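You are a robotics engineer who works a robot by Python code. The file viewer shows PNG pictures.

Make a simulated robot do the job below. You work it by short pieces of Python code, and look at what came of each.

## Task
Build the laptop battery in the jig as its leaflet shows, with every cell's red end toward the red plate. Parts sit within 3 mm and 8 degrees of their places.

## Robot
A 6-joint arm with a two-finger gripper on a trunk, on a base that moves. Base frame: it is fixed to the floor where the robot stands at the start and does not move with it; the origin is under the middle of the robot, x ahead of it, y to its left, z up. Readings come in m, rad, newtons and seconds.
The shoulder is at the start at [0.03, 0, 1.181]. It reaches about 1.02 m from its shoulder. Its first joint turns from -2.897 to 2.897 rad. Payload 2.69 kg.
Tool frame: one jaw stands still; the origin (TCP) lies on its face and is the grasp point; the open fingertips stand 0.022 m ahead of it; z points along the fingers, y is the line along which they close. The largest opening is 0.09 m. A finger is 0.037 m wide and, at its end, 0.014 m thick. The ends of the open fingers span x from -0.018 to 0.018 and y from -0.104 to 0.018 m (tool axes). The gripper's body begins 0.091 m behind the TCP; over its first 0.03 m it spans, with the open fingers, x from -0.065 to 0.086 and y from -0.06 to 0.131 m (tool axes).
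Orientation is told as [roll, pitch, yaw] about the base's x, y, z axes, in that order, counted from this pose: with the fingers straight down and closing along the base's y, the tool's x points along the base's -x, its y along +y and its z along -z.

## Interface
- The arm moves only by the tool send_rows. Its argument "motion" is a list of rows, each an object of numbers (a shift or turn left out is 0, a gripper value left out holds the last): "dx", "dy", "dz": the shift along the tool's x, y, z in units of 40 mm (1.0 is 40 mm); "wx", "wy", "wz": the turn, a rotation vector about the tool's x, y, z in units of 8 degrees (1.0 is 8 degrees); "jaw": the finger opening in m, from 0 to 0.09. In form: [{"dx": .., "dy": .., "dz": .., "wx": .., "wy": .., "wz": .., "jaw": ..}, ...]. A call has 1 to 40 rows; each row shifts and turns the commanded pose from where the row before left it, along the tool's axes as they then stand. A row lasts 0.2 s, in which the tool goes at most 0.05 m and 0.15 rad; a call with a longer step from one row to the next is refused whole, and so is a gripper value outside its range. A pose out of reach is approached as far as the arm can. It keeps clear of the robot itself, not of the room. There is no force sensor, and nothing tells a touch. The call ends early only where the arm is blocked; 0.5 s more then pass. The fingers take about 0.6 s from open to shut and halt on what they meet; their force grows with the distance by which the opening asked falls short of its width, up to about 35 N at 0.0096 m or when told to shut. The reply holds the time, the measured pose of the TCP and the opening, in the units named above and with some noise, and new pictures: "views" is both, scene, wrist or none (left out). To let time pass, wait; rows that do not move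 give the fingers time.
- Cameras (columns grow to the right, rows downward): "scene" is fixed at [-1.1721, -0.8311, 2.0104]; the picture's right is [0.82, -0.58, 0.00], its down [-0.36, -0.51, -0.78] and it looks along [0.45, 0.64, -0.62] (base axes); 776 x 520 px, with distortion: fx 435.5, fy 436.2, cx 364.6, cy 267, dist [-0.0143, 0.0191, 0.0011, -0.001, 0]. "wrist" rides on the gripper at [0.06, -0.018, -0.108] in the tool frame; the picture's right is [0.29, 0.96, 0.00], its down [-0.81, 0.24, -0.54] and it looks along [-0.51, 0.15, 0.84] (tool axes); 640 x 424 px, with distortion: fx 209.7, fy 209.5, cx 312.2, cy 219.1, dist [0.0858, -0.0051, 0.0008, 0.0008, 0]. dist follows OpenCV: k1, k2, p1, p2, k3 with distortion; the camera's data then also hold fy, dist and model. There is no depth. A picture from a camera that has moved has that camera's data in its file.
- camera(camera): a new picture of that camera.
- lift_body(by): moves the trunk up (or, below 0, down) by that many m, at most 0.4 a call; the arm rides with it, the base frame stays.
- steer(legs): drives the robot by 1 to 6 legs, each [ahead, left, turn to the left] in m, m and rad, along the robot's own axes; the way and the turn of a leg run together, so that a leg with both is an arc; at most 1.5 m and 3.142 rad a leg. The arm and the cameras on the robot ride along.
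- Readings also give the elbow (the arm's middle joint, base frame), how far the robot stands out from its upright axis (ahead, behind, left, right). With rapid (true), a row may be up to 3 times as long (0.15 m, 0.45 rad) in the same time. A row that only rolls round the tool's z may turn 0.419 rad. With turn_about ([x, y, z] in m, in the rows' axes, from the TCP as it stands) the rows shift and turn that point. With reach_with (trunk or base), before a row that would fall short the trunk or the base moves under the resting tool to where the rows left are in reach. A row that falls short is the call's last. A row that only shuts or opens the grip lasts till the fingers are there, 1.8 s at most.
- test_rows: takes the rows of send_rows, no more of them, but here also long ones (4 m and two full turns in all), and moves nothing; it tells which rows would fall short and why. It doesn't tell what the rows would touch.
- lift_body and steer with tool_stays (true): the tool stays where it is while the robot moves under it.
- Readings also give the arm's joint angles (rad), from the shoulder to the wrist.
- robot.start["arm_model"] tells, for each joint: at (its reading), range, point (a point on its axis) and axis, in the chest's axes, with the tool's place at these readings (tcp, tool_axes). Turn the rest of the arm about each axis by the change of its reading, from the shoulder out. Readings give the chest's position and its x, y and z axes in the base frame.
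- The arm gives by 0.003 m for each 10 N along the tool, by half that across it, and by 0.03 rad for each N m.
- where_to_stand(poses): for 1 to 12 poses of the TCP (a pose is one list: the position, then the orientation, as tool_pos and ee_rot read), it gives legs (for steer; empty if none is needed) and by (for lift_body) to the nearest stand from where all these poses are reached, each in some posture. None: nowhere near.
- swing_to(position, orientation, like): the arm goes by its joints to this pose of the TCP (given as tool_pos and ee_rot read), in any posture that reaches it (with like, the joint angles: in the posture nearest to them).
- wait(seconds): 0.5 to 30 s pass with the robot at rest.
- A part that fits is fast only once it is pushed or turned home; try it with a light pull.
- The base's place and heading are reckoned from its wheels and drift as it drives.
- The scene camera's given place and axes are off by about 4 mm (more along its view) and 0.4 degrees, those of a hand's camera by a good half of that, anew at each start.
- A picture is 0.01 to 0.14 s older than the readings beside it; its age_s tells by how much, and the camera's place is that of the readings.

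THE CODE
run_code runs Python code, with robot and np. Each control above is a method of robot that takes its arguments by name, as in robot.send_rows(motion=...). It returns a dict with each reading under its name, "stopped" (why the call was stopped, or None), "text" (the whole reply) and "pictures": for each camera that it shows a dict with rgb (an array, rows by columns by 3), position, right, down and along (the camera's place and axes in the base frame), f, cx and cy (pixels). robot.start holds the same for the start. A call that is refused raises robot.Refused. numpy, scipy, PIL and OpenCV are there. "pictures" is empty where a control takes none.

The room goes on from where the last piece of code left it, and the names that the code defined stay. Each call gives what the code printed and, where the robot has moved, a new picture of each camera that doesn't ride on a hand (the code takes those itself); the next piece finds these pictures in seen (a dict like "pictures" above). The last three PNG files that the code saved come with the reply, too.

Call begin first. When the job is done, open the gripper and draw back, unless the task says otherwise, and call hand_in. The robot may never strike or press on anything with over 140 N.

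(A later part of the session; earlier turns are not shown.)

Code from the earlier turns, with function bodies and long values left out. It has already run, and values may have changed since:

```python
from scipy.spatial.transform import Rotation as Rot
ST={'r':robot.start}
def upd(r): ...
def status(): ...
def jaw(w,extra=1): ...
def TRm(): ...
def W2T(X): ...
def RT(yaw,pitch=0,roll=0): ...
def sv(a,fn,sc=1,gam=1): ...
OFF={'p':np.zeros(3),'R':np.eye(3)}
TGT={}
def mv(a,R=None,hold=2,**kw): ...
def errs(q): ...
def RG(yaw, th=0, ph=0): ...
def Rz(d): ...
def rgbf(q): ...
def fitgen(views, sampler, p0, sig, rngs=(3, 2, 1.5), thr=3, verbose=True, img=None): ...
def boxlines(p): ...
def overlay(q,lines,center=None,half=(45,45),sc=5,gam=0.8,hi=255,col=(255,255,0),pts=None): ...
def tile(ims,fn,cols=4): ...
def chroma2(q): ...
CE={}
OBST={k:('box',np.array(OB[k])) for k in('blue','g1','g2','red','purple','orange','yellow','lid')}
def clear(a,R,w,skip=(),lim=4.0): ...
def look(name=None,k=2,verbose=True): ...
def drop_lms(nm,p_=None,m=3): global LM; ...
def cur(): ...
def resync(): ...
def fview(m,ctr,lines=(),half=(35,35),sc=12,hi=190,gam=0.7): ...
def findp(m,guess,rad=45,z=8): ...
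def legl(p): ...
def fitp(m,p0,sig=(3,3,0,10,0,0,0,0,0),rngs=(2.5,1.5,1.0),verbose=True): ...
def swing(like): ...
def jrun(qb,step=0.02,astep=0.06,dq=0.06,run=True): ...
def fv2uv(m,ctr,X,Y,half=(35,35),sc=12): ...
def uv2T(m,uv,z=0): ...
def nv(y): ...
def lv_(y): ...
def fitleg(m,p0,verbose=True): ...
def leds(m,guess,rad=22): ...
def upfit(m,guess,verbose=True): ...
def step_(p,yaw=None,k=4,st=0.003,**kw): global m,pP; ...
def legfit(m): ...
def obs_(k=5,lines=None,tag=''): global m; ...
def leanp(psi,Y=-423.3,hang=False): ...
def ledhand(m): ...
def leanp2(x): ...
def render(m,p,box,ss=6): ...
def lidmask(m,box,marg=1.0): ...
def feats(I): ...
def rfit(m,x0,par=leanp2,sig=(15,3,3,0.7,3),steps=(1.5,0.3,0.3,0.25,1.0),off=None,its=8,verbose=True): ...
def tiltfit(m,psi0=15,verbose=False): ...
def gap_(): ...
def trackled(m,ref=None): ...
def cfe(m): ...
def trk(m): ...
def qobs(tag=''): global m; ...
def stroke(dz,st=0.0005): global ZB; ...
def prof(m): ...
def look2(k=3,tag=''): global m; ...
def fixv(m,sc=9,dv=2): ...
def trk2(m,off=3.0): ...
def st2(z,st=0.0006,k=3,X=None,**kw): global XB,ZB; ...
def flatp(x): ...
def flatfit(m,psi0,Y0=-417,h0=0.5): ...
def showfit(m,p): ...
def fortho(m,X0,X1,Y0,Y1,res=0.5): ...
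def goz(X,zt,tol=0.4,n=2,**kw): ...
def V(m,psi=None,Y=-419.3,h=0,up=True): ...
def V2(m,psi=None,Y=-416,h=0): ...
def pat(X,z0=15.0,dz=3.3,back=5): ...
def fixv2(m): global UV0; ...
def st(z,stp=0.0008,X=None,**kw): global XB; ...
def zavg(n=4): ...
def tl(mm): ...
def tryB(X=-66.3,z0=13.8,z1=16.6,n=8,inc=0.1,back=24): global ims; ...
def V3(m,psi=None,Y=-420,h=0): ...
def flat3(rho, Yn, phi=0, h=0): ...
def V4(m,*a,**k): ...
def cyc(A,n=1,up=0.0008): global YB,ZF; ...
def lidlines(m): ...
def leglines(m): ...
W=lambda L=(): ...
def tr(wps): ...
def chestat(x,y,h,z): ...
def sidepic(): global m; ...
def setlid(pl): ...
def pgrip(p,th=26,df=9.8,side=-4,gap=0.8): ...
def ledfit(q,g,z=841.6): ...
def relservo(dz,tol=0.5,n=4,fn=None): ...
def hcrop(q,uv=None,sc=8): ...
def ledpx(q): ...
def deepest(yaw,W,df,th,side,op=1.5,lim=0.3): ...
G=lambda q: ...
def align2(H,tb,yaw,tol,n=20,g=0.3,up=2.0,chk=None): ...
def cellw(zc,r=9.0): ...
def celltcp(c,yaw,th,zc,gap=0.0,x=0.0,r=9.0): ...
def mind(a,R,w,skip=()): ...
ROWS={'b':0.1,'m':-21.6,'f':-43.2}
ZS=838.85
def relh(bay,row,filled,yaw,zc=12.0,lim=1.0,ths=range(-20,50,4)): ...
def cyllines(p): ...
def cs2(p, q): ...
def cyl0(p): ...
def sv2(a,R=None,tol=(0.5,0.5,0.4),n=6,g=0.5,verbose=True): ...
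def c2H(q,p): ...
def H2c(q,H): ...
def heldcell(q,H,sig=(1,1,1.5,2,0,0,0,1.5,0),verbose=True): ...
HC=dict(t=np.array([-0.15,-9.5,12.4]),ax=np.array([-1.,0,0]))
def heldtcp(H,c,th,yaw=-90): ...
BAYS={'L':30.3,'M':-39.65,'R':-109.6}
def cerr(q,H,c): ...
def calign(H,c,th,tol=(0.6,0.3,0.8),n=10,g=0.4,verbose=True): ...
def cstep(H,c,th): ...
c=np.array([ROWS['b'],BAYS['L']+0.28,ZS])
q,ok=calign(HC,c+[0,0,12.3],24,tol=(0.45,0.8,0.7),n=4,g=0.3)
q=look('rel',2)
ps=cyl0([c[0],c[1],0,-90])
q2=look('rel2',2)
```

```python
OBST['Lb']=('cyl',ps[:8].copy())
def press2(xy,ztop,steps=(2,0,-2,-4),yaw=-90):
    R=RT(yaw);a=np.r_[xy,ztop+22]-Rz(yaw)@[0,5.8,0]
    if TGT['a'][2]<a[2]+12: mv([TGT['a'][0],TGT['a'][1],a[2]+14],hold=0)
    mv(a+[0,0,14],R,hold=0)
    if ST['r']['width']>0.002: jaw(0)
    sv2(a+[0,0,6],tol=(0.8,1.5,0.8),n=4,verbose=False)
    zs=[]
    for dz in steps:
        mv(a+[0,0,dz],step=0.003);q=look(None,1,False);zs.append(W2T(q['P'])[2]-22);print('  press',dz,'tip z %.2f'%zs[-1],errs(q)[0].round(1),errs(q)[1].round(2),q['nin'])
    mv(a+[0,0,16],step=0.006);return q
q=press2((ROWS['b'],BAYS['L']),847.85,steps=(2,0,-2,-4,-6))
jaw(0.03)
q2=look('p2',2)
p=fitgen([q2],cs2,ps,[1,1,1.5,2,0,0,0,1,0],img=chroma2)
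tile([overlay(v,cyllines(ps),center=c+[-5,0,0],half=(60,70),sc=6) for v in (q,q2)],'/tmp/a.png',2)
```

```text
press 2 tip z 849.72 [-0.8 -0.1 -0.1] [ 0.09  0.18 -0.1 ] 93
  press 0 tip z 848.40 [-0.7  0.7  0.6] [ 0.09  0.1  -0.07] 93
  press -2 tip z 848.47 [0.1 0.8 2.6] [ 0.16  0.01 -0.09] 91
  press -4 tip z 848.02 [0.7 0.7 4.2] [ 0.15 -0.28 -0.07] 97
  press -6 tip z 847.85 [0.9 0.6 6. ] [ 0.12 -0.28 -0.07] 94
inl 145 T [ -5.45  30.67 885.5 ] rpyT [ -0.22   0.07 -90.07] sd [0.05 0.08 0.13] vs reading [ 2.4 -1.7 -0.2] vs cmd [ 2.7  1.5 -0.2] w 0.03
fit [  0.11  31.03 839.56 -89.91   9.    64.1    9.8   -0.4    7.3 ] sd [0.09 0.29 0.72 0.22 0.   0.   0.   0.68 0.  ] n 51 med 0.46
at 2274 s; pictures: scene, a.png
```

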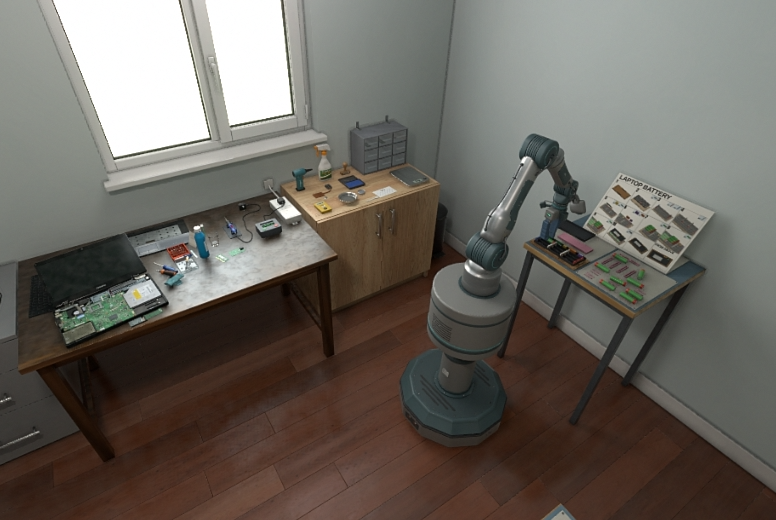

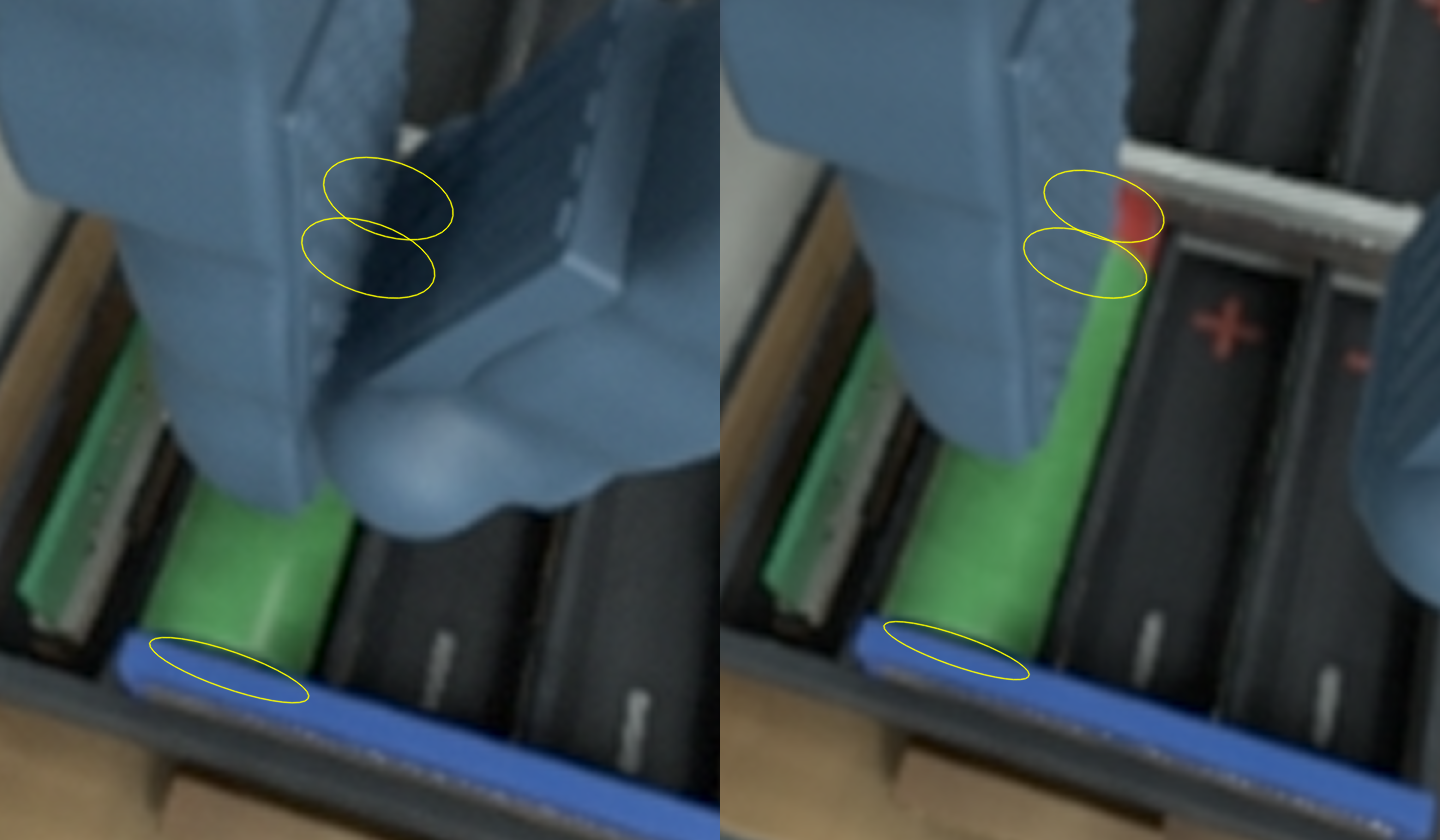

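```python
ZS=839.2;OBST['Lb'][1][2]=ZS
for k in('blue','g1','g2','red'): OBST[k][1][2]=849.0
mv([0,-60,960],RT(-45))
r=upd(robot.lift_body(by=-0.05));print(r.get('stopped'),r['text'][:200]);off=dict(OFF);resync();status()
def curyaw(): 
    Rt=TRm().T@TGT['R'];return np.degrees(np.arctan2(-Rt[1,0],-Rt[0,0]))
def transit(a,R,yaw,z=897,step=0.035):
    a0=TGT['a'].copy();z=max(z,a[2])
    if a0[2]<z-4: mv([a0[0],a0[1],z],hold=0,step=0.015)
    y0=curyaw()
    if abs(yaw-y0)>120: mv([(a0[0]+a[0])/2,(a0[1]+a[1])/2,z],RG((yaw+y0)/2,12),hold=0,step=step)
    mv([a[0],a[1],z],R,step=step,hold=0)
def viewcell(nm,yaw,zc=12.0,th=12):
    p=cyl0(CE[nm]);w,al=cellw(zc)
    a,R=celltcp(p[:3],yaw,th,zc,gap=1.0)
    for dz in(50,20,0): print(dz,mind(a+[0,0,dz],R,w+3.5,skip=(nm,)),[x for x in clear(a+[0,0,dz],R,w+3.5,skip=(nm,),lim=0) ])
    transit(a,R,yaw);jaw((w+3.5)*1e-3)
    sv2(a+[0,0,36],R,tol=(1.5,1.5,1.5),n=2,verbose=False);q1=look(nm+'1',2)
    sv2(a+[0,0,19],R,tol=(0.8,0.8,0.8),n=3,verbose=False);q2=look(nm+'2',2)
    for v in(q1,q2): fitgen([v],cs2,p,[2,2,0,3,0,0,0,0,0],img=chroma2)
    p=fitgen([q1,q2],cs2,p,[2,2,0,3,0,0,0,0,0],img=chroma2)
    tile([overlay(v,cyllines(p),center=p[:3],half=(60,70),sc=5) for v in(q1,q2)],'/tmp/a.png',2)
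    return p
pc=viewcell('E',90);status()
```

```text
None time: 2277.4
tool_pos: [0.4969, -0.0778, 0.9093]
ee_rot: [-0.001, 0.0, -0.887]
width: 0.03
joint angles: [0.126, 0.297, 0.0, 1.868, -0.002, 0.976, 0.709]
elbow: [0.1681, -0.0131, 1.3279]
trunk travel 
t 2277.4 pos [ 0.4969 -0.0778  0.9093] rpy [ -0.06   0.   -50.82] w 0.03 q [ 0.13  0.3   0.    1.87 -0.    0.98  0.71]
50 (np.float64(48.48746830436321), 'fixed:rail6') []
20 (np.float64(18.52555983923307), 'fixed:rail6') []
0 (np.float64(1.0538453665258203), 'moving:mat') []
inl 9 T [  34.69 -223.75  881.9 ] rpyT [12.25  0.   90.21] sd [0.16 0.15 0.21] vs reading [ 0.8 -1.5 -0.4] vs cmd [ 0.9 -0.1 -0.1] w 0.0208
inl 9 T [  34.29 -223.35  864.54] rpyT [12.24  0.05 90.19] sd [0.16 0.25 0.29] vs reading [-0.1 -1.1 -1.6] vs cmd [ 1.6  0.4 -0.1] w 0.0208
fit [  41.85 -223.59  832.     90.07    9.     64.1     9.8     0.      7.3 ] sd [0.06 0.06 0.   0.18 0.   0.   0.   0.   0.  ] n 65 med 0.26
fit [  41.27 -223.57  832.     90.01    9.     64.1     9.8     0.      7.3 ] sd [0.06 0.05 0.   0.17 0.   0.   0.   0.   0.  ] n 71 med 0.29
fit [  41.62 -223.58  832.     90.11    9.     64.1     9.8     0.      7.3 ] sd [0.05 0.04 0.   0.15 0.   0.   0.   0.   0.  ] n 132 med 0.55
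t 2286.3 pos [ 0.5147 -0.2416  0.8656] rpy [12.32  0.   84.4 ] w 0.0208 q [ 0.38  0.61  0.    1.5  -0.08  1.23 -1.88]
at 2286 s; pictures: scene, a.png
```

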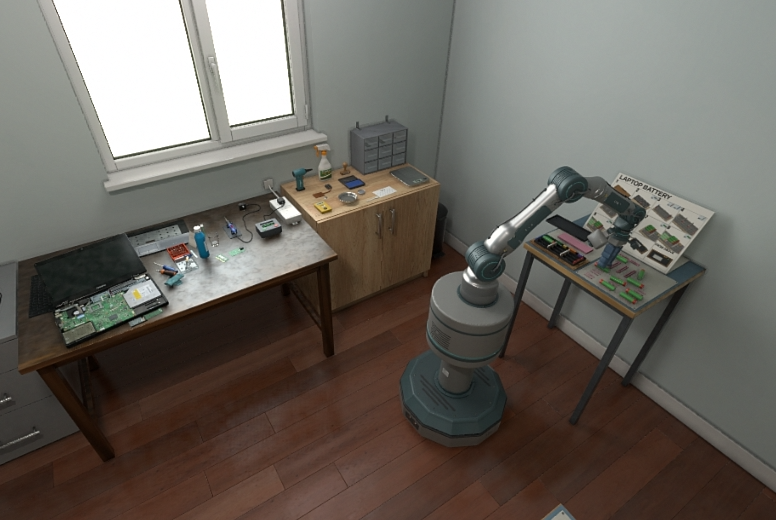

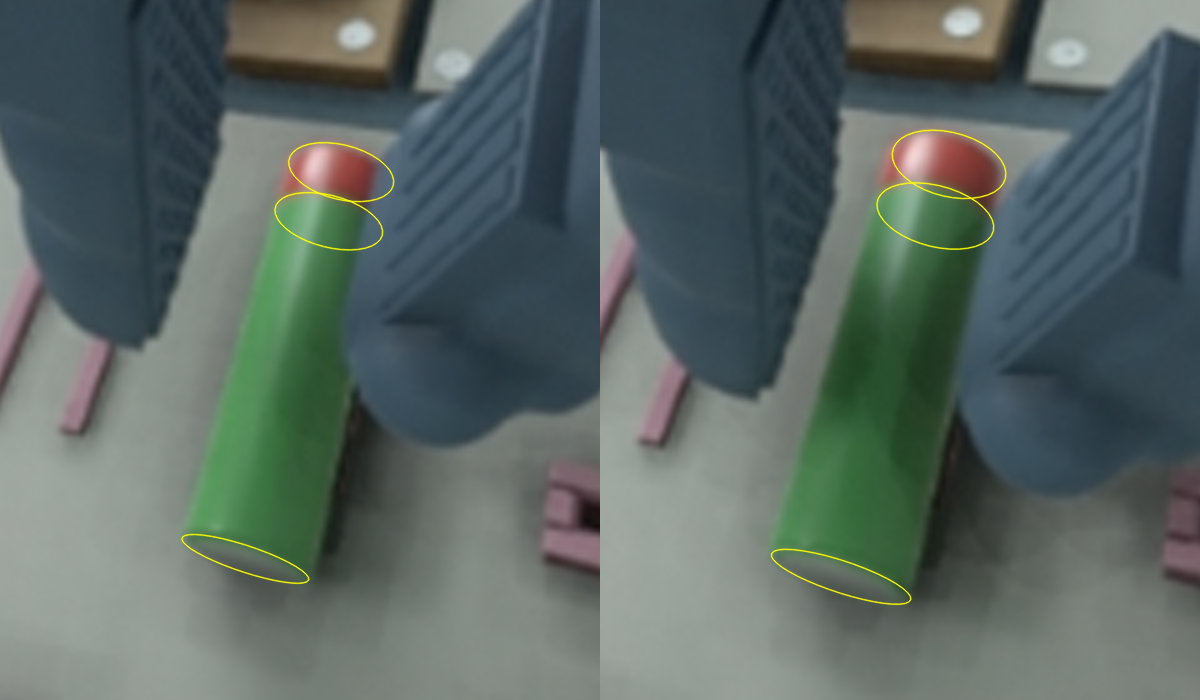

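```python
def relerr(q,p,a):
    pf=fitgen([q],cs2,p,[1.5,1.5,0,1,0,0,0,0,0],rngs=(2.5,1.5),img=chroma2,verbose=False)
    e,er=errs(q);return e-(pf[:3]-p[:3]),er,pf
def grabcell(nm,p,yaw,zc=12.0,th=12,sq=3.0):
    w,al=cellw(zc);drop_lms(nm)
    for dz,gap,tol in[(14,1.0,0.7),(5,1.0,0.8),(0,0.4,0.8)]:
        a,R=celltcp(p[:3],yaw,th,zc,gap=gap);a=a+[0,0,dz]
        for i in range(4):
            mv(a,R,step=0.005,test=False);q=look(None,1,False);e,er,pf=relerr(q,p,a);print('  dz',dz,e.round(2),er.round(2),q['nin'])
            ok=np.abs(e[:2]).max()<tol+0.1 and abs(e[2])<(0.55 if dz==0 else 1.0)
            if ok or (dz==0 and e[2]>0 and i>=1): break
            OFF['p']=OFF['p']-TRm()@(np.where(np.abs(e)>1.3,0.7,0.45)*e)*1e-3
        assert e[2]<1.6 and np.abs(e[:2]).max()<1.6,'off'
    print('closed',jaw((w-sq)*1e-3,2))
    q=look(None,2,False);H0=c2H(q,pf);print('  H from table fit',H0['t'].round(2));H1,_=heldcell(q,H0)
    mv(a+[0,0,8],step=0.004);q=look(None,2,False);H1,ph=heldcell(q,H0)
    upd(robot.wait(seconds=2));q=look(None,2,False);H2,ph=heldcell(q,H0)
    # constrained estimate: touching the fixed face, level
    sg=np.sign(H0['ax'][0]);Hn=dict(t=np.array([H2['t'][0],-9.5,(H2['t'][2]+H0['t'][2])/2]),ax=np.array([sg,0,0.]))
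    Hn2,_=heldcell(q,Hn,sig=(1,0.3,0.3,0.2,0,0,0,0.2,0));Hn['t'][0]=Hn2['t'][0]
    tile([overlay(q,cyllines(H2c(q,Hn)),center=ph[:3],half=(60,70),sc=6)],'/tmp/a.png',1)
    OBST.pop(nm,None);print('H',Hn);return Hn
HC=grabcell('E',pc,90)
```

```text
dz 14 [-0.95  0.26 -1.64] [-0.03  0.32  0.2 ] 8
  dz 14 [-0.91  0.24 -1.55] [-0.03  0.32  0.2 ] 8
  dz 14 [-0.69 -0.33  0.56] [0.   0.29 0.21] 10
  dz 5 [-0.68  0.5   1.89] [-0.05  0.34  0.22] 10
  dz 5 [-0.61  0.37  0.1 ] [0.07 0.27 0.19] 10
  dz 0 [0.99 0.19 1.17] [-0.02  0.27  0.23] 13
  dz 0 [0.95 0.15 1.19] [-0.02  0.12  0.24] 14
closed 0.0167
  H from table fit [ 0.48 -9.95 13.11]
  held [ 0.23 -9.21 13.24] axis tilt [ 0.17 -0.14] w 0.0167 world [  40.82 -223.47  832.04   90.35    0.15]
  held [ 0.15 -9.26 13.29] axis tilt [ 0.09 -0.44] w 0.0167 world [  40.17 -223.7   838.06   90.22    0.49]
  held [ 0.02 -9.21 13.54] axis tilt [ 0.04 -0.68] w 0.0167 world [  40.03 -223.59  837.81   90.12    0.71]
  held [ 0.2  -9.26 13.21] axis tilt [ 0.1  -0.15] w 0.0167 world [  40.15 -223.77  838.12   90.29    0.21]
H {'t': array([ 0.1982, -9.5   , 13.3263]), 'ax': array([-1.,  0.,  0.])}
at 2296 s; pictures: scene, a.png
```

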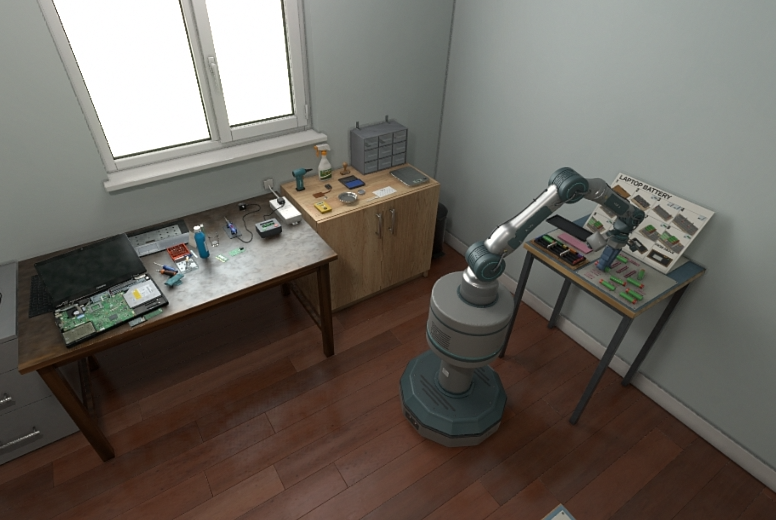

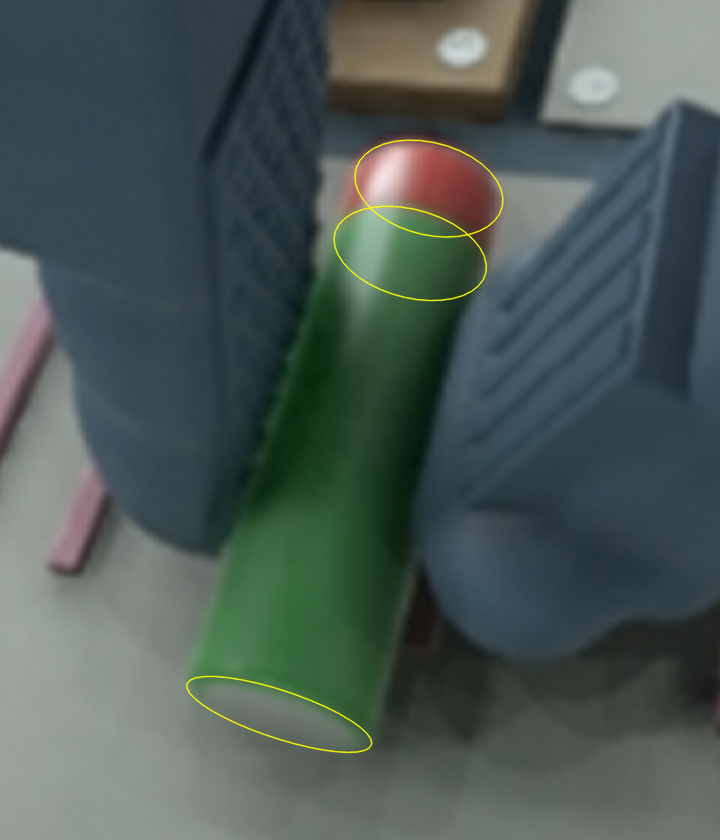

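```python
ws=[]
for i in range(3):
    r=upd(robot.wait(seconds=3));ws.append(r['width'])
print(ws);q=look(None,2,False);H2,_=heldcell(q,HC)
assert min(ws)>=0.0165
def carry(H,bay,row,th):
    c=np.array([ROWS[row],BAYS[bay]+0.28,ZS]);yaw=-90
    a0=TGT['a'].copy();y0=curyaw()
    mv([a0[0],a0[1],878],hold=0,step=0.015)
    mid=np.array([45,-270,880.])
    if abs(y0-yaw)>120: mv(mid,RG((y0+yaw)/2,12),hold=0,step=0.03)
    a1,R1=heldtcp(H,c+[0,0,36],th)
    mv([30,-215,888],RG(yaw,th),hold=0,step=0.03)
    assert ST['r']['width']>0.0155,'lost?'
    mv(a1,R1,step=0.03)
    q,ok=sv2(a1,R1,tol=(1.2,1.2,1.2),n=3,verbose=False)
    q=look(None,2);heldcell(q,H);heldcell(q,H,sig=(1,0.3,0.3,0.2,0,0,0,0.2,0));status()
    return c,q
c,q=carry(HC,'L','m',22)
print(relh('L','m','',-90,zc=HC['t'][2],ths=(14,18,22,26)))
tile([overlay(q,cyllines(H2c(q,HC))+boxlines(OBST['blue'][1])[:4]+boxlines(OBST['g1'][1])[:4],center=c+[0,0,15],half=(80,80),sc=5)],'/tmp/a.png',1)
```

```text
[0.0167, 0.0167, 0.0167]
  held [ 0.06 -9.23 13.54] axis tilt [ 0.1  -0.65] w 0.0167 world [  40.1  -223.66  837.78   90.19    0.71]
inl 125 T [-18.14  31.1  890.7 ] rpyT [ 22.14  -0.03 -90.12] sd [0.06 0.1  0.19] vs reading [0.3 0.3 0.1] vs cmd [ 2.   3.7 -0.4] w 0.0167
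  held [-0.   -9.6  13.72] axis tilt [-0.09 -0.94] w 0.0167 world [-21.86  31.1  874.38 -90.56   0.87]
  held [ 0.34 -9.6  13.11] axis tilt [-0.08 -0.14] w 0.0167 world [-22.09  31.45 874.94 -90.25   0.13]
t 2316.0 pos [0.4877 0.0155 0.8901] rpy [ 22.12  -0.11 -95.91] w 0.0167 q [-0.09  0.12  0.    2.23 -0.14  0.41  1.83]
[(11.2, 26), (12.6, 22), (12.8, 18)]
at 2316 s; pictures: scene, a.png
```

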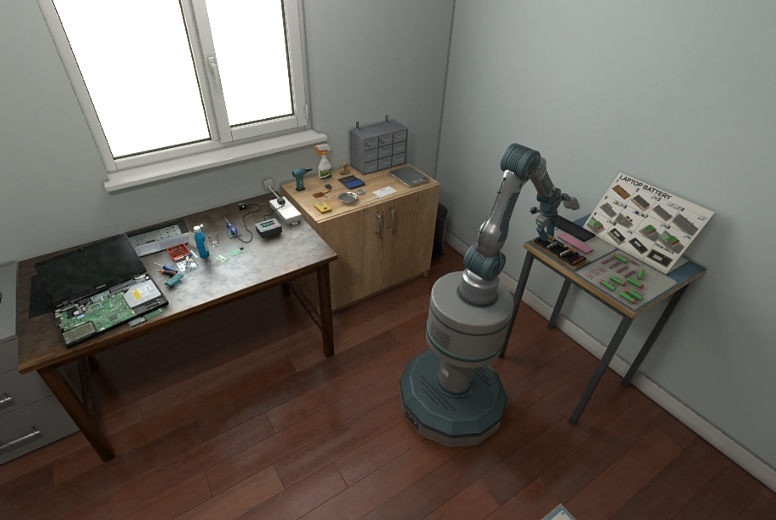

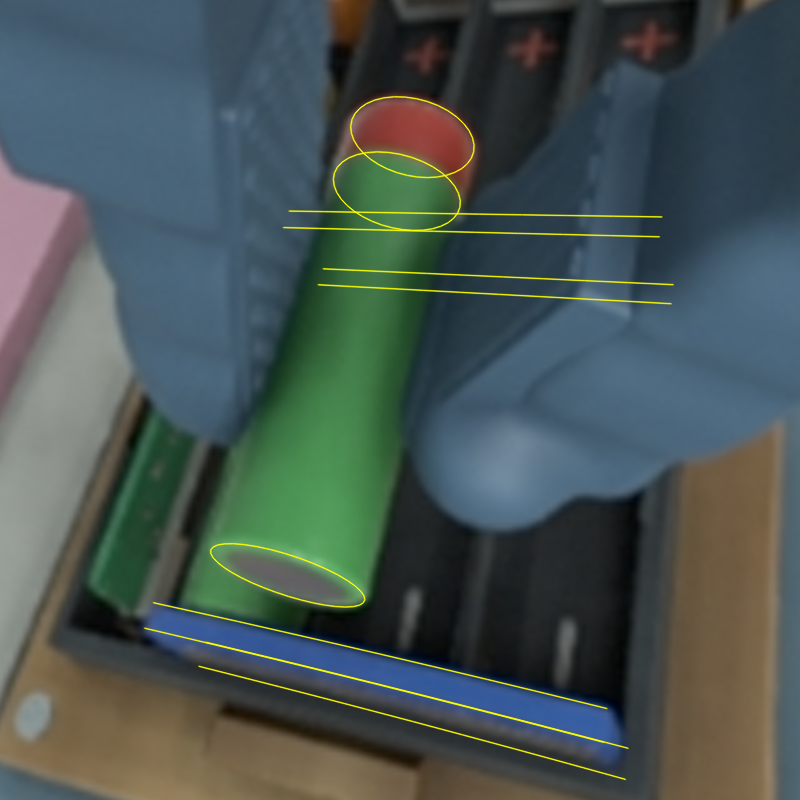

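```python
def place(H,c,th,hrel,name):
    print('clearance',mind(*heldtcp(H,c+[0,0,hrel],th),17),mind(*heldtcp(H,c+[0,0,hrel],th),21))
    q,ok=calign(H,c+[0,0,21.3],th);assert ok
    q=look(None,2,False);Hr,pr=heldcell(q,H)
    for h in(16.8,14.3):
        if h<hrel+0.8: continue
        q,eb,H1=cstep(H,c+[0,0,h],th)
        dp=np.degrees(H1['ax'][2]-Hr['ax'][2])
        if abs(dp)>1.6 or eb[2]>1.9 or q['jaw']<0.0155:
            print('JAM?',dp,eb);tile([overlay(q,[],center=c+[0,33,14],half=(25,20),sc=14),overlay(q,[],center=c+[0,-33,14],half=(25,20),sc=14)],'/tmp/a.png',2);return False
    q,ok=calign(H,c+[0,0,hrel],th,tol=(0.5,0.9,0.9),n=5,g=0.3)
    q=look(None,2,False);H1,_=heldcell(q,H);dp=np.degrees(H1['ax'][2]-Hr['ax'][2])
    if not ok or abs(dp)>1.8:
        print('not released',ok,dp);tile([overlay(q,[],center=c+[0,33,14],half=(25,20),sc=14),overlay(q,[],center=c+[0,-33,14],half=(25,20),sc=14)],'/tmp/a.png',2);return False
    jaw(0.0215,3)
    q=look(None,2,False);ps=cyl0([c[0],c[1],0,-90]);ps[2]=ZS
    mv(TGT['a']+[0,0,15],step=0.008);q2=look(name,2)
    p=fitgen([q,q2],cs2,ps,[1,1,1.5,2,0,0,0,1,0],img=chroma2)
    tile([overlay(v,cyllines(ps),center=c+[-5,0,0],half=(60,70),sc=5) for v in (q,q2)],'/tmp/a.png',2)
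    OBST[name]=('cyl',ps[:8].copy());return p
p=place(HC,c,24,12.3,'Lm')
```

```text
clearance (np.float64(2.2991683773561142), 'fixed:Lb') (np.float64(-0.009220091556402688), 'moving:lip1')
    0 [-1.01 -0.64 -0.41] [-0.05 -0.15] [ 0.15  0.34 -0.05] 112
    1 [-0.13 -0.5  -0.95] [-0.04  0.16] [-0.16 -0.05 -0.04] 111
    2 [-0.14 -0.49 -0.91] [-0.05  0.15] [-0.15 -0.05 -0.05] 110
    3 [-1.02 -0.05  0.12] [-0.07  0.16] [-0.16 -0.04 -0.07] 114
    4 [-1.08  0.53  1.02] [-0.07  0.16] [-0.16 -0.03 -0.07] 111
    5 [-0.38 -0.29  0.66] [-0.05  0.12] [-0.12 -0.05 -0.05] 113
  held [-0.14 -9.55 13.93] axis tilt [ 0.   -1.23] w 0.0167 world [-21.78  29.95 860.58 -90.55   1.24]
step to [-21.6   30.58 856.  ] err [-0.75  0.26 -0.2 ] [-0.08  0.13]
  held [-0.11 -9.59 13.9 ] axis tilt [-0.1  -1.03] w 0.0167 world [-22.2   30.53 855.24 -90.59   1.02]
step to [-21.6   30.58 853.5 ] err [-0.31  0.14  0.66] [-0.09  0.15]
  held [-0.33 -9.58 14.27] axis tilt [-0.08 -1.37] w 0.0167 world [-21.61  30.19 853.26 -90.72   1.37]
    0 [-1.02  0.01  0.16] [-0.04  0.14] [-0.14 -0.03 -0.04] 113
    1 [0.16 0.26 1.03] [-0.08  0.13] [-0.13 -0.03 -0.08] 113
    2 [ 0.48 -0.56 -0.54] [-0.07  0.14] [-0.14 -0.05 -0.07] 111
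  held [-0.21 -9.54 14.05] axis tilt [ 0.08 -1.12] w 0.0167 world [-20.86  29.6  850.28 -90.45   1.2 ]
inl 111 T [-18.75  30.13 881.17] rpyT [ 24.03  -0.15 -90.07] sd [0.06 0.11 0.19] vs reading [ 0.9 -0.9  1. ] vs cmd [ 0.4  2.3 -1.5] w 0.0217
fit [-21.01  30.53 838.75 -89.38   9.    64.1    9.8    0.33   7.3 ] sd [0.21 0.24 0.44 0.3  0.   0.   0.   0.5  0.  ] n 131 med 0.5
at 2327 s; pictures: scene, a.png
```

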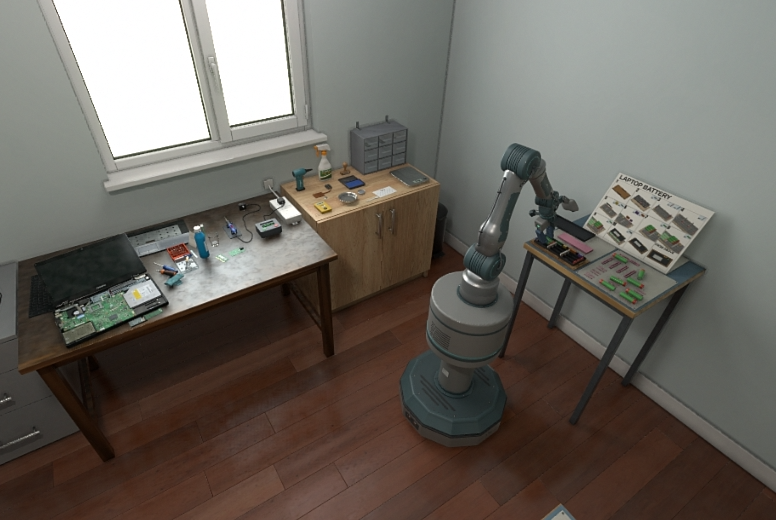

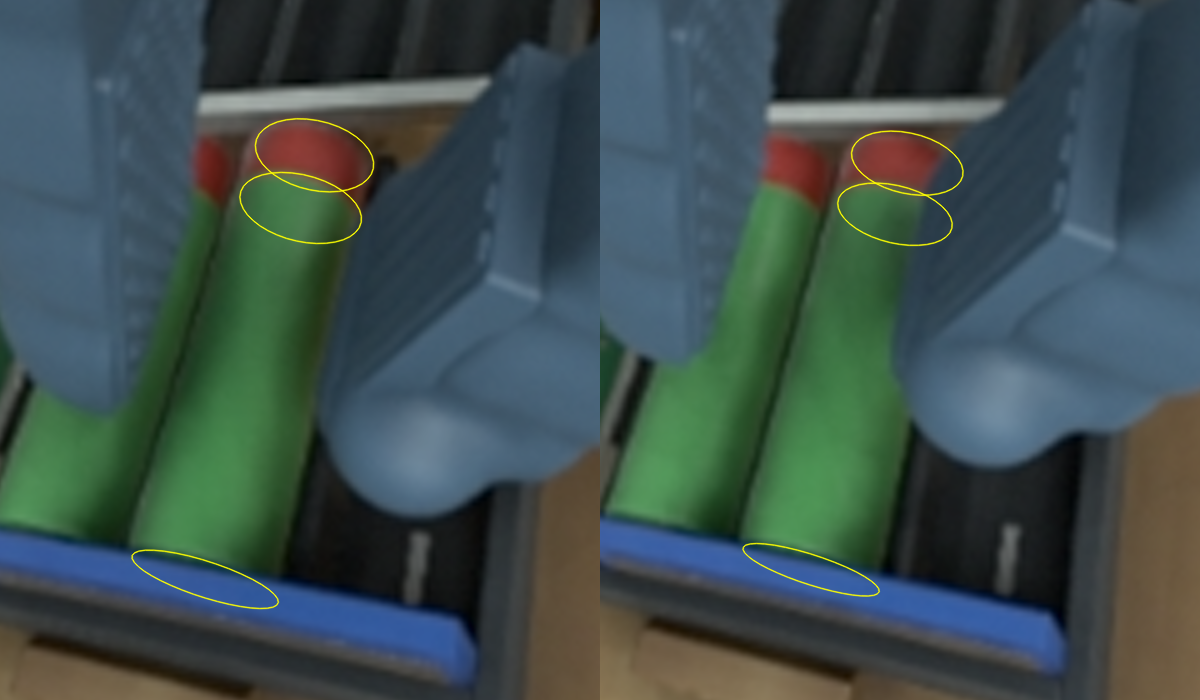

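```python
q=press2((ROWS['m']+0.3,BAYS['L']),848.3,steps=(0,-2.5,-5))
pc=viewcell('B',90);status()
```

```text
press 0 tip z 848.44 [-0.5  0.7  0.1] [-0.06  0.1   0.05] 65
  press -2.5 tip z 848.19 [-0.2  0.6  2.4] [ 0.   -0.3   0.06] 74
  press -5 tip z 847.92 [0.1 0.5 4.6] [ 0.05 -0.43  0.05] 79
50 (np.float64(43.84029549295368), 'moving:F') []
20 (np.float64(18.609584408845492), 'fixed:rail11') []
0 (np.float64(1.0538453665258203), 'moving:mat') []
inl 0 T [ -50.71 -306.94  880.9 ] rpyT [11.93 -0.03 90.24] sd [0.72 0.72 0.71] vs reading [-0.1 -0.9 -0.7] vs cmd [-2.3  2.  -2.3] w 0.0209
inl 0 T [ -50.54 -305.83  865.07] rpyT [11.88 -0.07 90.23] sd [0.72 0.72 0.71] vs reading [-0.2 -0.8  0. ] vs cmd [0.2 2.9 0.2] w 0.0209
fit [ -43.55 -306.25  832.     90.04    9.     64.1     9.8     0.      7.3 ] sd [0.06 0.06 0.   0.18 0.   0.   0.   0.   0.  ] n 65 med 0.42
fit [ -43.86 -305.56  832.     90.18    9.     64.1     9.8     0.      7.3 ] sd [0.06 0.05 0.   0.17 0.   0.   0.   0.   0.  ] n 73 med 0.38
fit [ -43.64 -305.84  832.     90.08    9.     64.1     9.8     0.      7.3 ] sd [0.05 0.05 0.   0.14 0.   0.   0.   0.   0.  ] n 135 med 0.69
t 2347.6 pos [ 0.422  -0.3154  0.8645] rpy [11.92 -0.11 84.45] w 0.0209 q [ 0.57  0.52  0.    1.67 -0.12  1.13 -2.05]
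at 2348 s; pictures: scene, a.png
```

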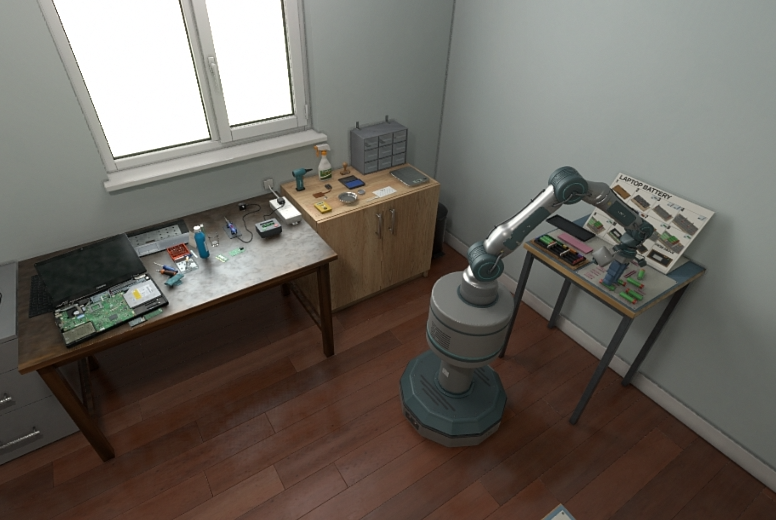

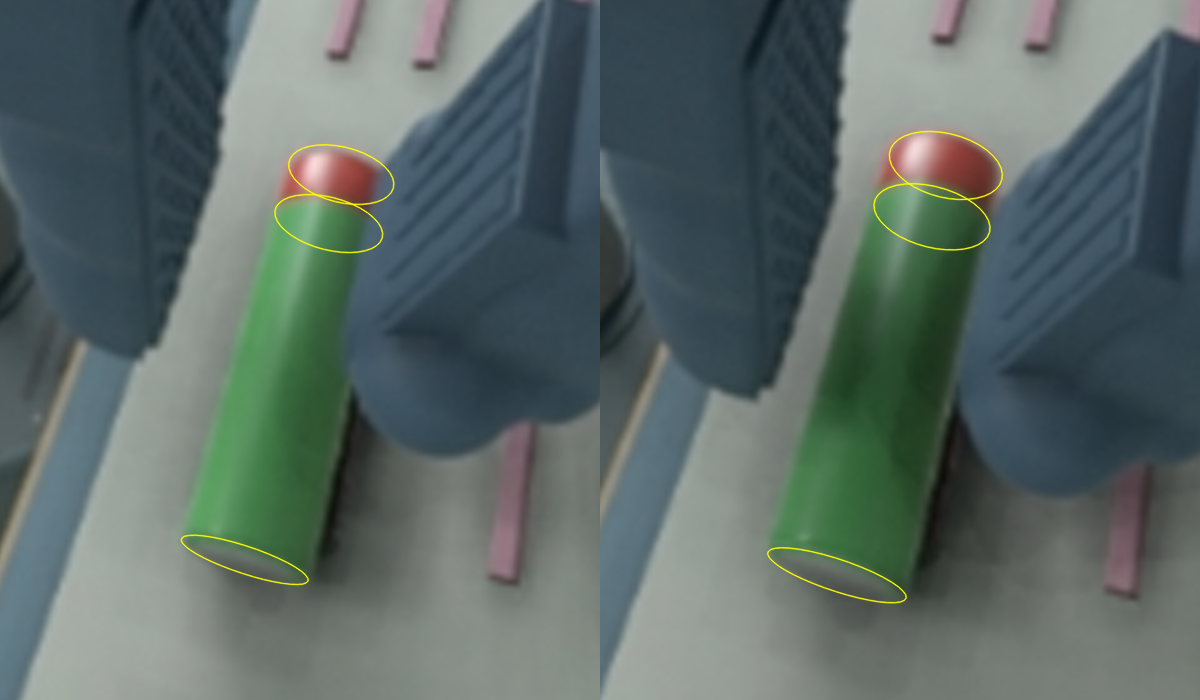

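```python
def relerr(q,p,a):
    pf=fitgen([q],cs2,p,[2,2,1.2,1,0,0,0,0,0],rngs=(3,2,1.3),img=chroma2,verbose=False)
    e,er=errs(q);return e-(pf[:3]-p[:3]),er,pf
def grabcell(nm,p,yaw,zc=12.0,th=12,sq=3.0,gapf=1.0):
    w,al=cellw(zc)
    if nm in OBST: drop_lms(nm)
    for dz,gap,tol in[(14,1.2,0.7),(5,1.2,0.8),(0,gapf,0.8)]:
        a,R=celltcp(p[:3],yaw,th,zc,gap=gap);a=a+[0,0,dz]
        for i in range(5):
            mv(a,R,step=0.005,test=False);q=look(None,2,False);e,er,pf=relerr(q,p,a);print('  dz',dz,e.round(2),er.round(2),q['nin'],'zfit',pf[2].round(2))
            ok=np.abs(e[:2]).max()<tol+0.1 and abs(e[2])<(0.6 if dz==0 else 1.0)
            if ok or (dz==0 and e[2]>0 and i>=2): break
            OFF['p']=OFF['p']-TRm()@(np.where(np.abs(e)>1.3,0.6,0.45)*e)*1e-3
        assert e[2]<1.8 and np.abs(e[:2]).max()<1.8,'off'
    print('closed',jaw((w-sq)*1e-3,2))
    q=look(None,2,False);H0=c2H(q,pf);print('  H from table fit',H0['t'].round(2));H1,_=heldcell(q,H0)
    mv(a+[0,0,8],step=0.004);q=look(None,2,False);H1,ph=heldcell(q,H1)
    upd(robot.wait(seconds=3));q=look(None,2,False);H2,ph=heldcell(q,H1)
    sg=np.sign(H0['ax'][0]);Hn=dict(t=np.array([H1['t'][0],-9.5,H1['t'][2]]),ax=np.array([sg,0,0.]))
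    Hn2,_=heldcell(q,Hn,sig=(1,0.3,1.0,0.2,0,0,0,0.2,0));Hn['t'][[0,2]]=Hn2['t'][[0,2]]
    tile([overlay(q,cyllines(H2c(q,Hn)),center=ph[:3],half=(60,70),sc=5)],'/tmp/a.png',1)
    OBST.pop(nm,None);print('H',Hn);return Hn
HC=grabcell('B',pc,90)
```

```text
dz 14 [-0.03  0.1  -1.38] [ 0.07 -0.09  0.26] 0 zfit 832.92
  dz 14 [-0.07  0.97  0.08] [ 0.04 -0.06  0.24] 0 zfit 832.86
  dz 14 [ 0.31 -0.82 -0.37] [ 0.04 -0.06  0.24] 0 zfit 832.16
  dz 14 [-0.62 -0.56  0.21] [ 0.   -0.09  0.28] 0 zfit 831.71
  dz 5 [-0.15 -0.13  0.21] [ 0.1  -0.04  0.25] 0 zfit 832.36
  dz 0 [ 0.7   0.44 -0.38] [ 0.08 -0.02  0.25] 0 zfit 832.53
closed 0.0164
  H from table fit [  0.51 -10.35  12.18]
  held [ 0.78 -9.24 12.27] axis tilt [-0.07  0.23] w 0.0164 world [ -44.95 -306.89  832.67   90.23   -0.12]
  held [ 0.72 -9.26 12.37] axis tilt [-0.06  0.08] w 0.0164 world [ -45.5  -305.23  840.22   90.18   -0.02]
  held [ 0.86 -9.26 12.13] axis tilt [-0.05  0.34] w 0.0164 world [ -45.36 -305.4   840.16   90.24   -0.27]
  held [ 0.72 -9.26 12.39] axis tilt [-0.03  0.03] w 0.0164 world [ -45.41 -305.26  839.92   90.19    0.04]
H {'t': array([ 0.7221, -9.5   , 12.3854]), 'ax': array([-1.,  0.,  0.])}
at 2358 s; pictures: scene, a.png
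```

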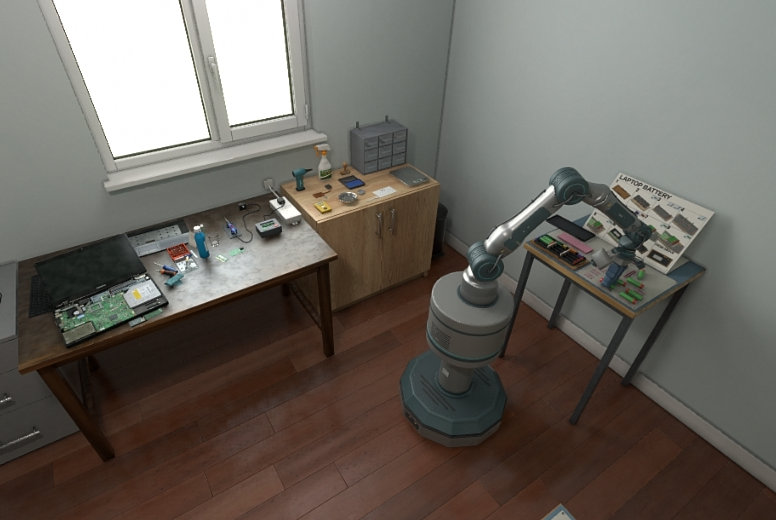

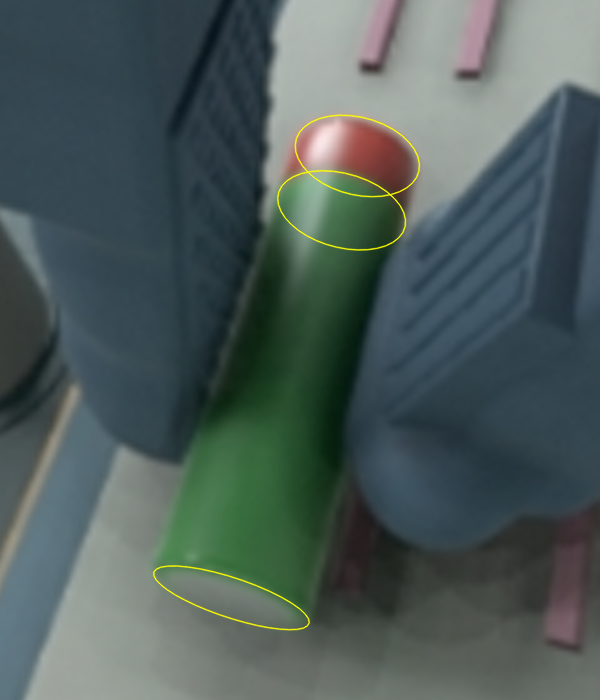

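```python
def bestrel(H,bay,row,ths=(16,19,22,25,28),lim=1.3):
    c=np.array([ROWS[row],BAYS[bay]+0.28,ZS]);out=[]
    for th in ths:
        lo,hi=4,22
        for it in range(6):
            h=(lo+hi)/2;a,R=heldtcp(H,c+[0,0,h],th);d=min(mind(a,R,17),mind(a,R,21.8))
            if d[0]>lim: hi=h
            else: lo=h
        out.append((round(hi,1),th))
    print(out);return min(out)
hrel,th=bestrel(HC,'L','f')
c,q=carry(HC,'L','f',th)
tile([overlay(q,cyllines(H2c(q,HC))+boxlines(OBST['blue'][1])[:4]+boxlines(OBST['g1'][1])[:4],center=c+[0,0,15],half=(80,80),sc=5)],'/tmp/a.png',1)
```

```text
[(14.7, 16), (13.8, 19), (13.0, 22), (12.7, 25), (13.6, 28)]
inl 97 T [-39.71  30.96 889.96] rpyT [ 25.23  -0.33 -90.06] sd [0.1  0.13 0.25] vs reading [ 0.6 -1.4  0.8] vs cmd [-1.2  3.  -0.1] w 0.0164
  held [ 0.26 -9.45 13.22] axis tilt [-0.18 -1.18] w 0.0164 world [-42.63  31.14 873.97 -90.73   1.31]
  held [ 0.71 -9.48 12.42] axis tilt [-0.09 -0.1 ] w 0.0164 world [-43.    31.59 874.68 -90.19   0.38]
t 2368.4 pos [0.466  0.0192 0.8886] rpy [ 25.15  -0.34 -95.91] w 0.0164 q [-0.1   0.06  0.    2.33 -0.22  0.32  1.92]
at 2368 s; pictures: scene, a.png
```

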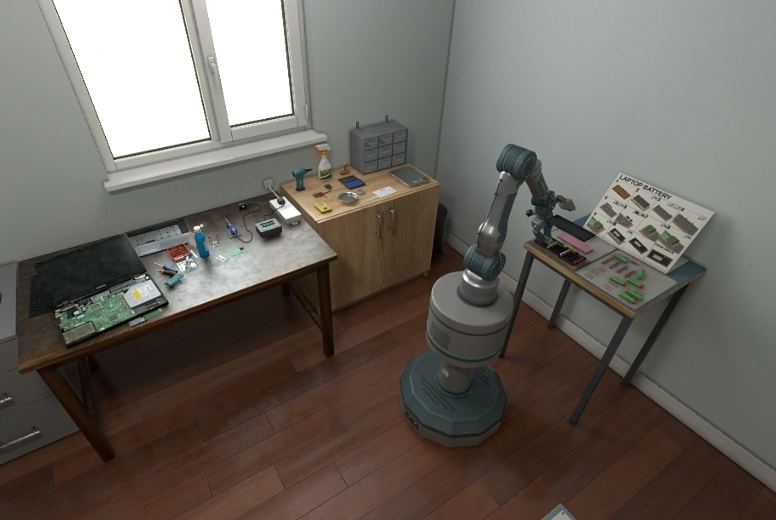

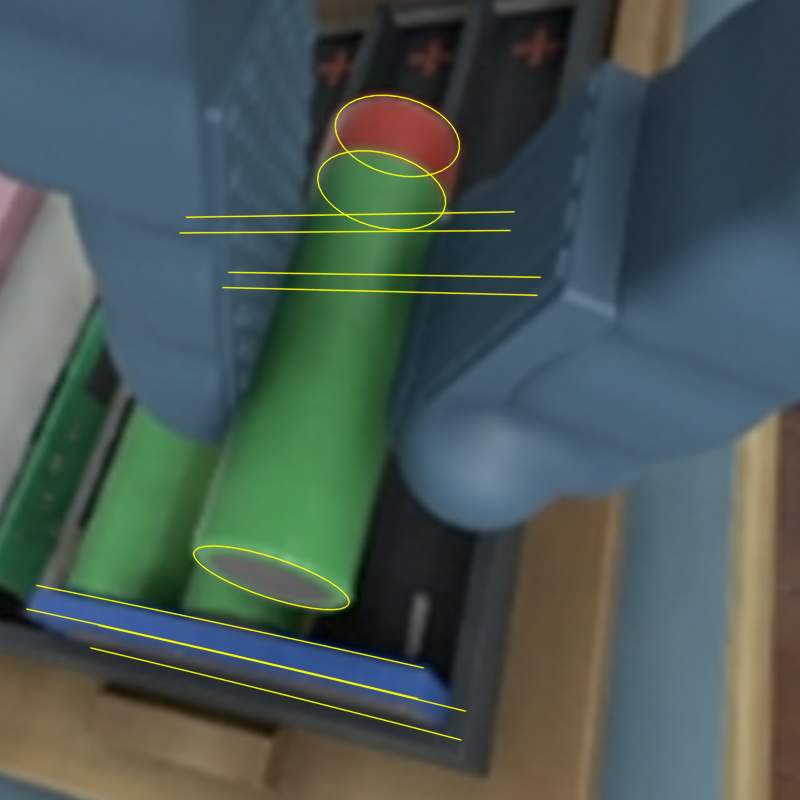

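```python
c[0]=-42.8
p=place(HC,c,th,hrel,'Lf')
```

```text
clearance (np.float64(1.1470188238904189), 'moving:lip1') (np.float64(1.7656362392440599), 'fixed:Lm')
    0 [ 0.52  0.68 -0.23] [-0.04  0.31] [-0.31 -0.21 -0.04] 106
    1 [ 1.06 -0.2  -0.64] [-0.03  0.07] [-0.07  0.24 -0.03] 112
    2 [ 1.07 -0.11 -0.66] [-0.03  0.07] [-0.07  0.23 -0.03] 112
    3 [ 1.06 -0.08 -0.65] [-0.04  0.07] [-0.07  0.23 -0.04] 110
    4 [ 1.05 -0.08 -0.65] [-0.03  0.07] [-0.07  0.23 -0.03] 110
    5 [ 0.04 -0.57 -0.17] [-0.01  0.05] [-0.05  0.24 -0.01] 107
    6 [0.13 0.25 0.48] [-0.04  0.07] [-0.07  0.24 -0.04] 110
  held [ 0.27 -9.52 13.21] axis tilt [-0.06 -1.04] w 0.0164 world [-42.34  30.37 860.21 -90.53   0.99]
step to [-42.8   30.58 856.  ] err [ 1.05  1.19 -0.53] [-0.06  0.07]
  held [ 0.29 -9.51 13.14] axis tilt [ 0.06 -0.98] w 0.0164 world [-41.44  31.33 854.78 -90.41   0.98]
step to [-42.8   30.58 853.5 ] err [0.36 0.96 0.06] [-0.06  0.08]
  held [ 0.32 -9.48 13.1 ] axis tilt [ 0.05 -0.86] w 0.0164 world [-42.12  31.13 852.92 -90.36   0.88]
    0 [1.15 1.02 0.42] [-0.04  0.07] [-0.07  0.22 -0.04] 106
    1 [-0.    0.02  0.24] [-0.07  0.06] [-0.06  0.24 -0.07] 106
  held [ 0.09 -9.51 13.49] axis tilt [-0.07 -1.35] w 0.0164 world [-42.35  29.97 851.13 -90.7    1.26]
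inl 94 T [-38.92  30.18 883.57] rpyT [ 24.97   0.36 -90.05] sd [0.11 0.11 0.21] vs reading [ 1.2 -0.1  0.3] vs cmd [1.5 2.3 0.7] w 0.0215
fit [-43.39  30.06 837.74 -90.92   9.    64.1    9.8    0.87   7.3 ] sd [0.17 0.2  0.37 0.24 0.   0.   0.   0.45 0.  ] n 121 med 0.46
at 2379 s; pictures: scene, a.png
```

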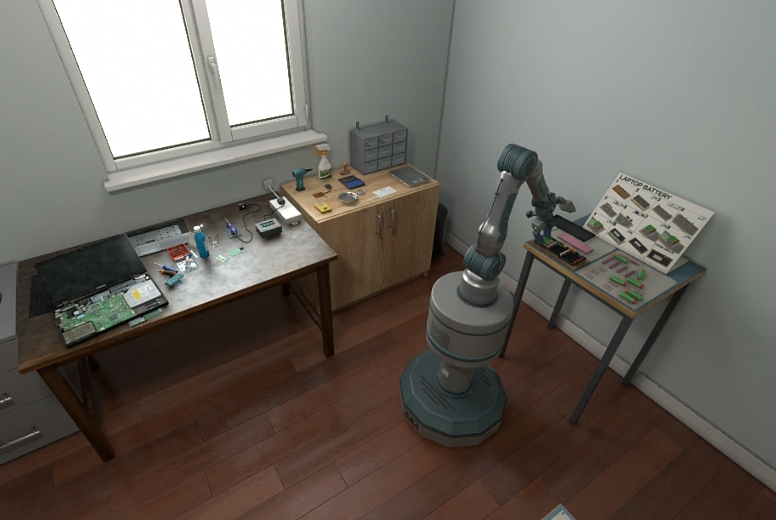

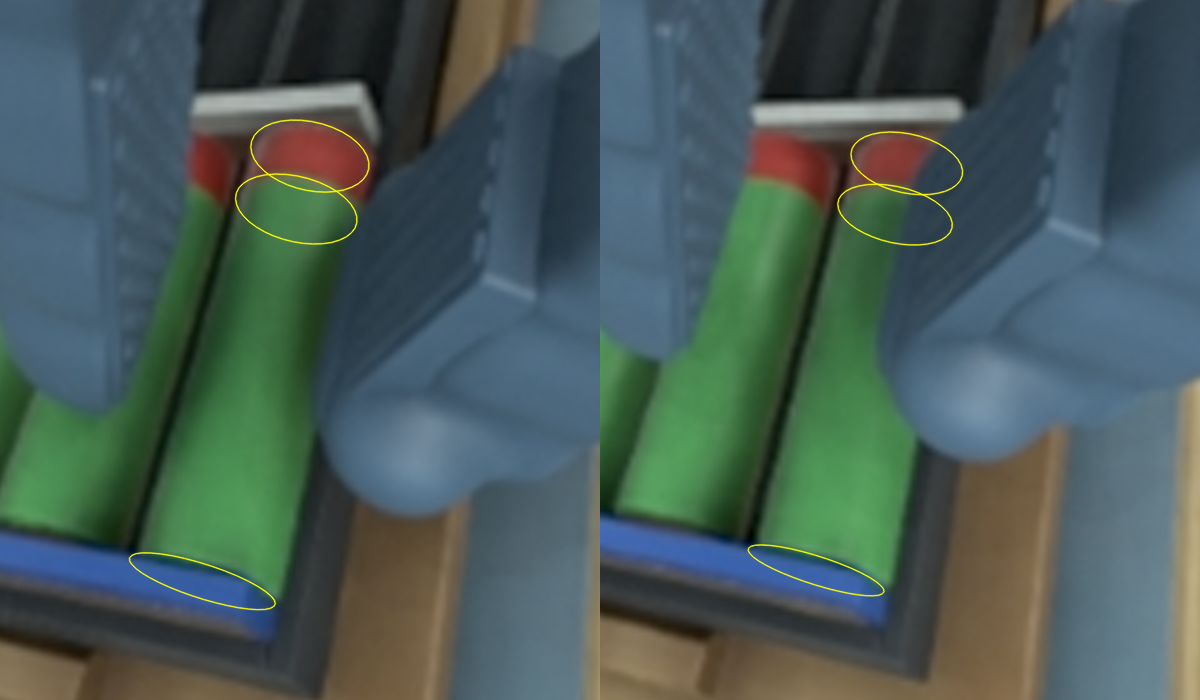

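```python
OBST['Lf'][1][0]=-43.3
q=press2((-43.3,BAYS['L']),848.3,steps=(0,-2.5,-5))
jaw(0.045);mv(TGT['a']+[35,0,15]);q=look('bayL',2);sv(rgbf(q)[::-1,::-1],'/tmp/b.png',2,gam=0.8)
pc=viewcell('C',-90);status()
```

```text
press 0 tip z 847.89 [ 0.6  1.5 -0.4] [ 0.02  0.08 -0.08] 44
  press -2.5 tip z 847.73 [0.9 1.5 1.9] [ 0.03  0.01 -0.06] 48
  press -5 tip z 847.45 [0.8 1.6 4.1] [ 0.03 -0.09 -0.09] 45
inl 149 T [-14.4   30.38 900.96] rpyT [ -0.21   0.01 -90.09] sd [0.07 0.06 0.15] vs reading [1.3 0.3 0.1] vs cmd [ 0.6  0.9 -1.5] w 0.0453
50 (np.float64(38.66046801859796), 'fixed:D') []
20 (np.float64(13.010721500987158), 'fixed:D') []
0 (np.float64(1.0538453665258203), 'moving:mat') []
inl 3 T [ -33.87 -399.68  881.99] rpyT [ 11.87   0.15 -89.83] sd [0.55 0.3  0.42] vs reading [ 0.7 -1.4 -0.1] vs cmd [-0.5 -0.  -0.8] w 0.0212
inl 0 T [ -33.7  -398.89  864.94] rpyT [ 11.82   0.22 -89.81] sd [0.72 0.72 0.71] vs reading [ 0.5 -0.7 -0.1] vs cmd [-0.3  0.8 -0.8] w 0.0212
fit [ -43.48 -399.42  832.    -90.12    9.     64.1     9.8     0.      7.3 ] sd [0.08 0.05 0.   0.2  0.   0.   0.   0.   0.  ] n 62 med 0.4
fit [ -43.4  -399.52  832.    -90.18    9.     64.1     9.8     0.      7.3 ] sd [0.08 0.05 0.   0.19 0.   0.   0.   0.   0.  ] n 66 med 0.38
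fit [ -43.44 -399.46  832.    -90.13    9.     64.1     9.8     0.      7.3 ] sd [0.06 0.04 0.   0.14 0.   0.   0.   0.   0.  ] n 123 med 0.42
t 2396.3 pos [ 0.4287 -0.4098  0.8645] rpy [ 11.8    0.29 -95.57] w 0.0212 q [0.8  0.49 0.   1.7  0.2  0.8  0.69]
at 2396 s; pictures: scene, b.png, a.png
```

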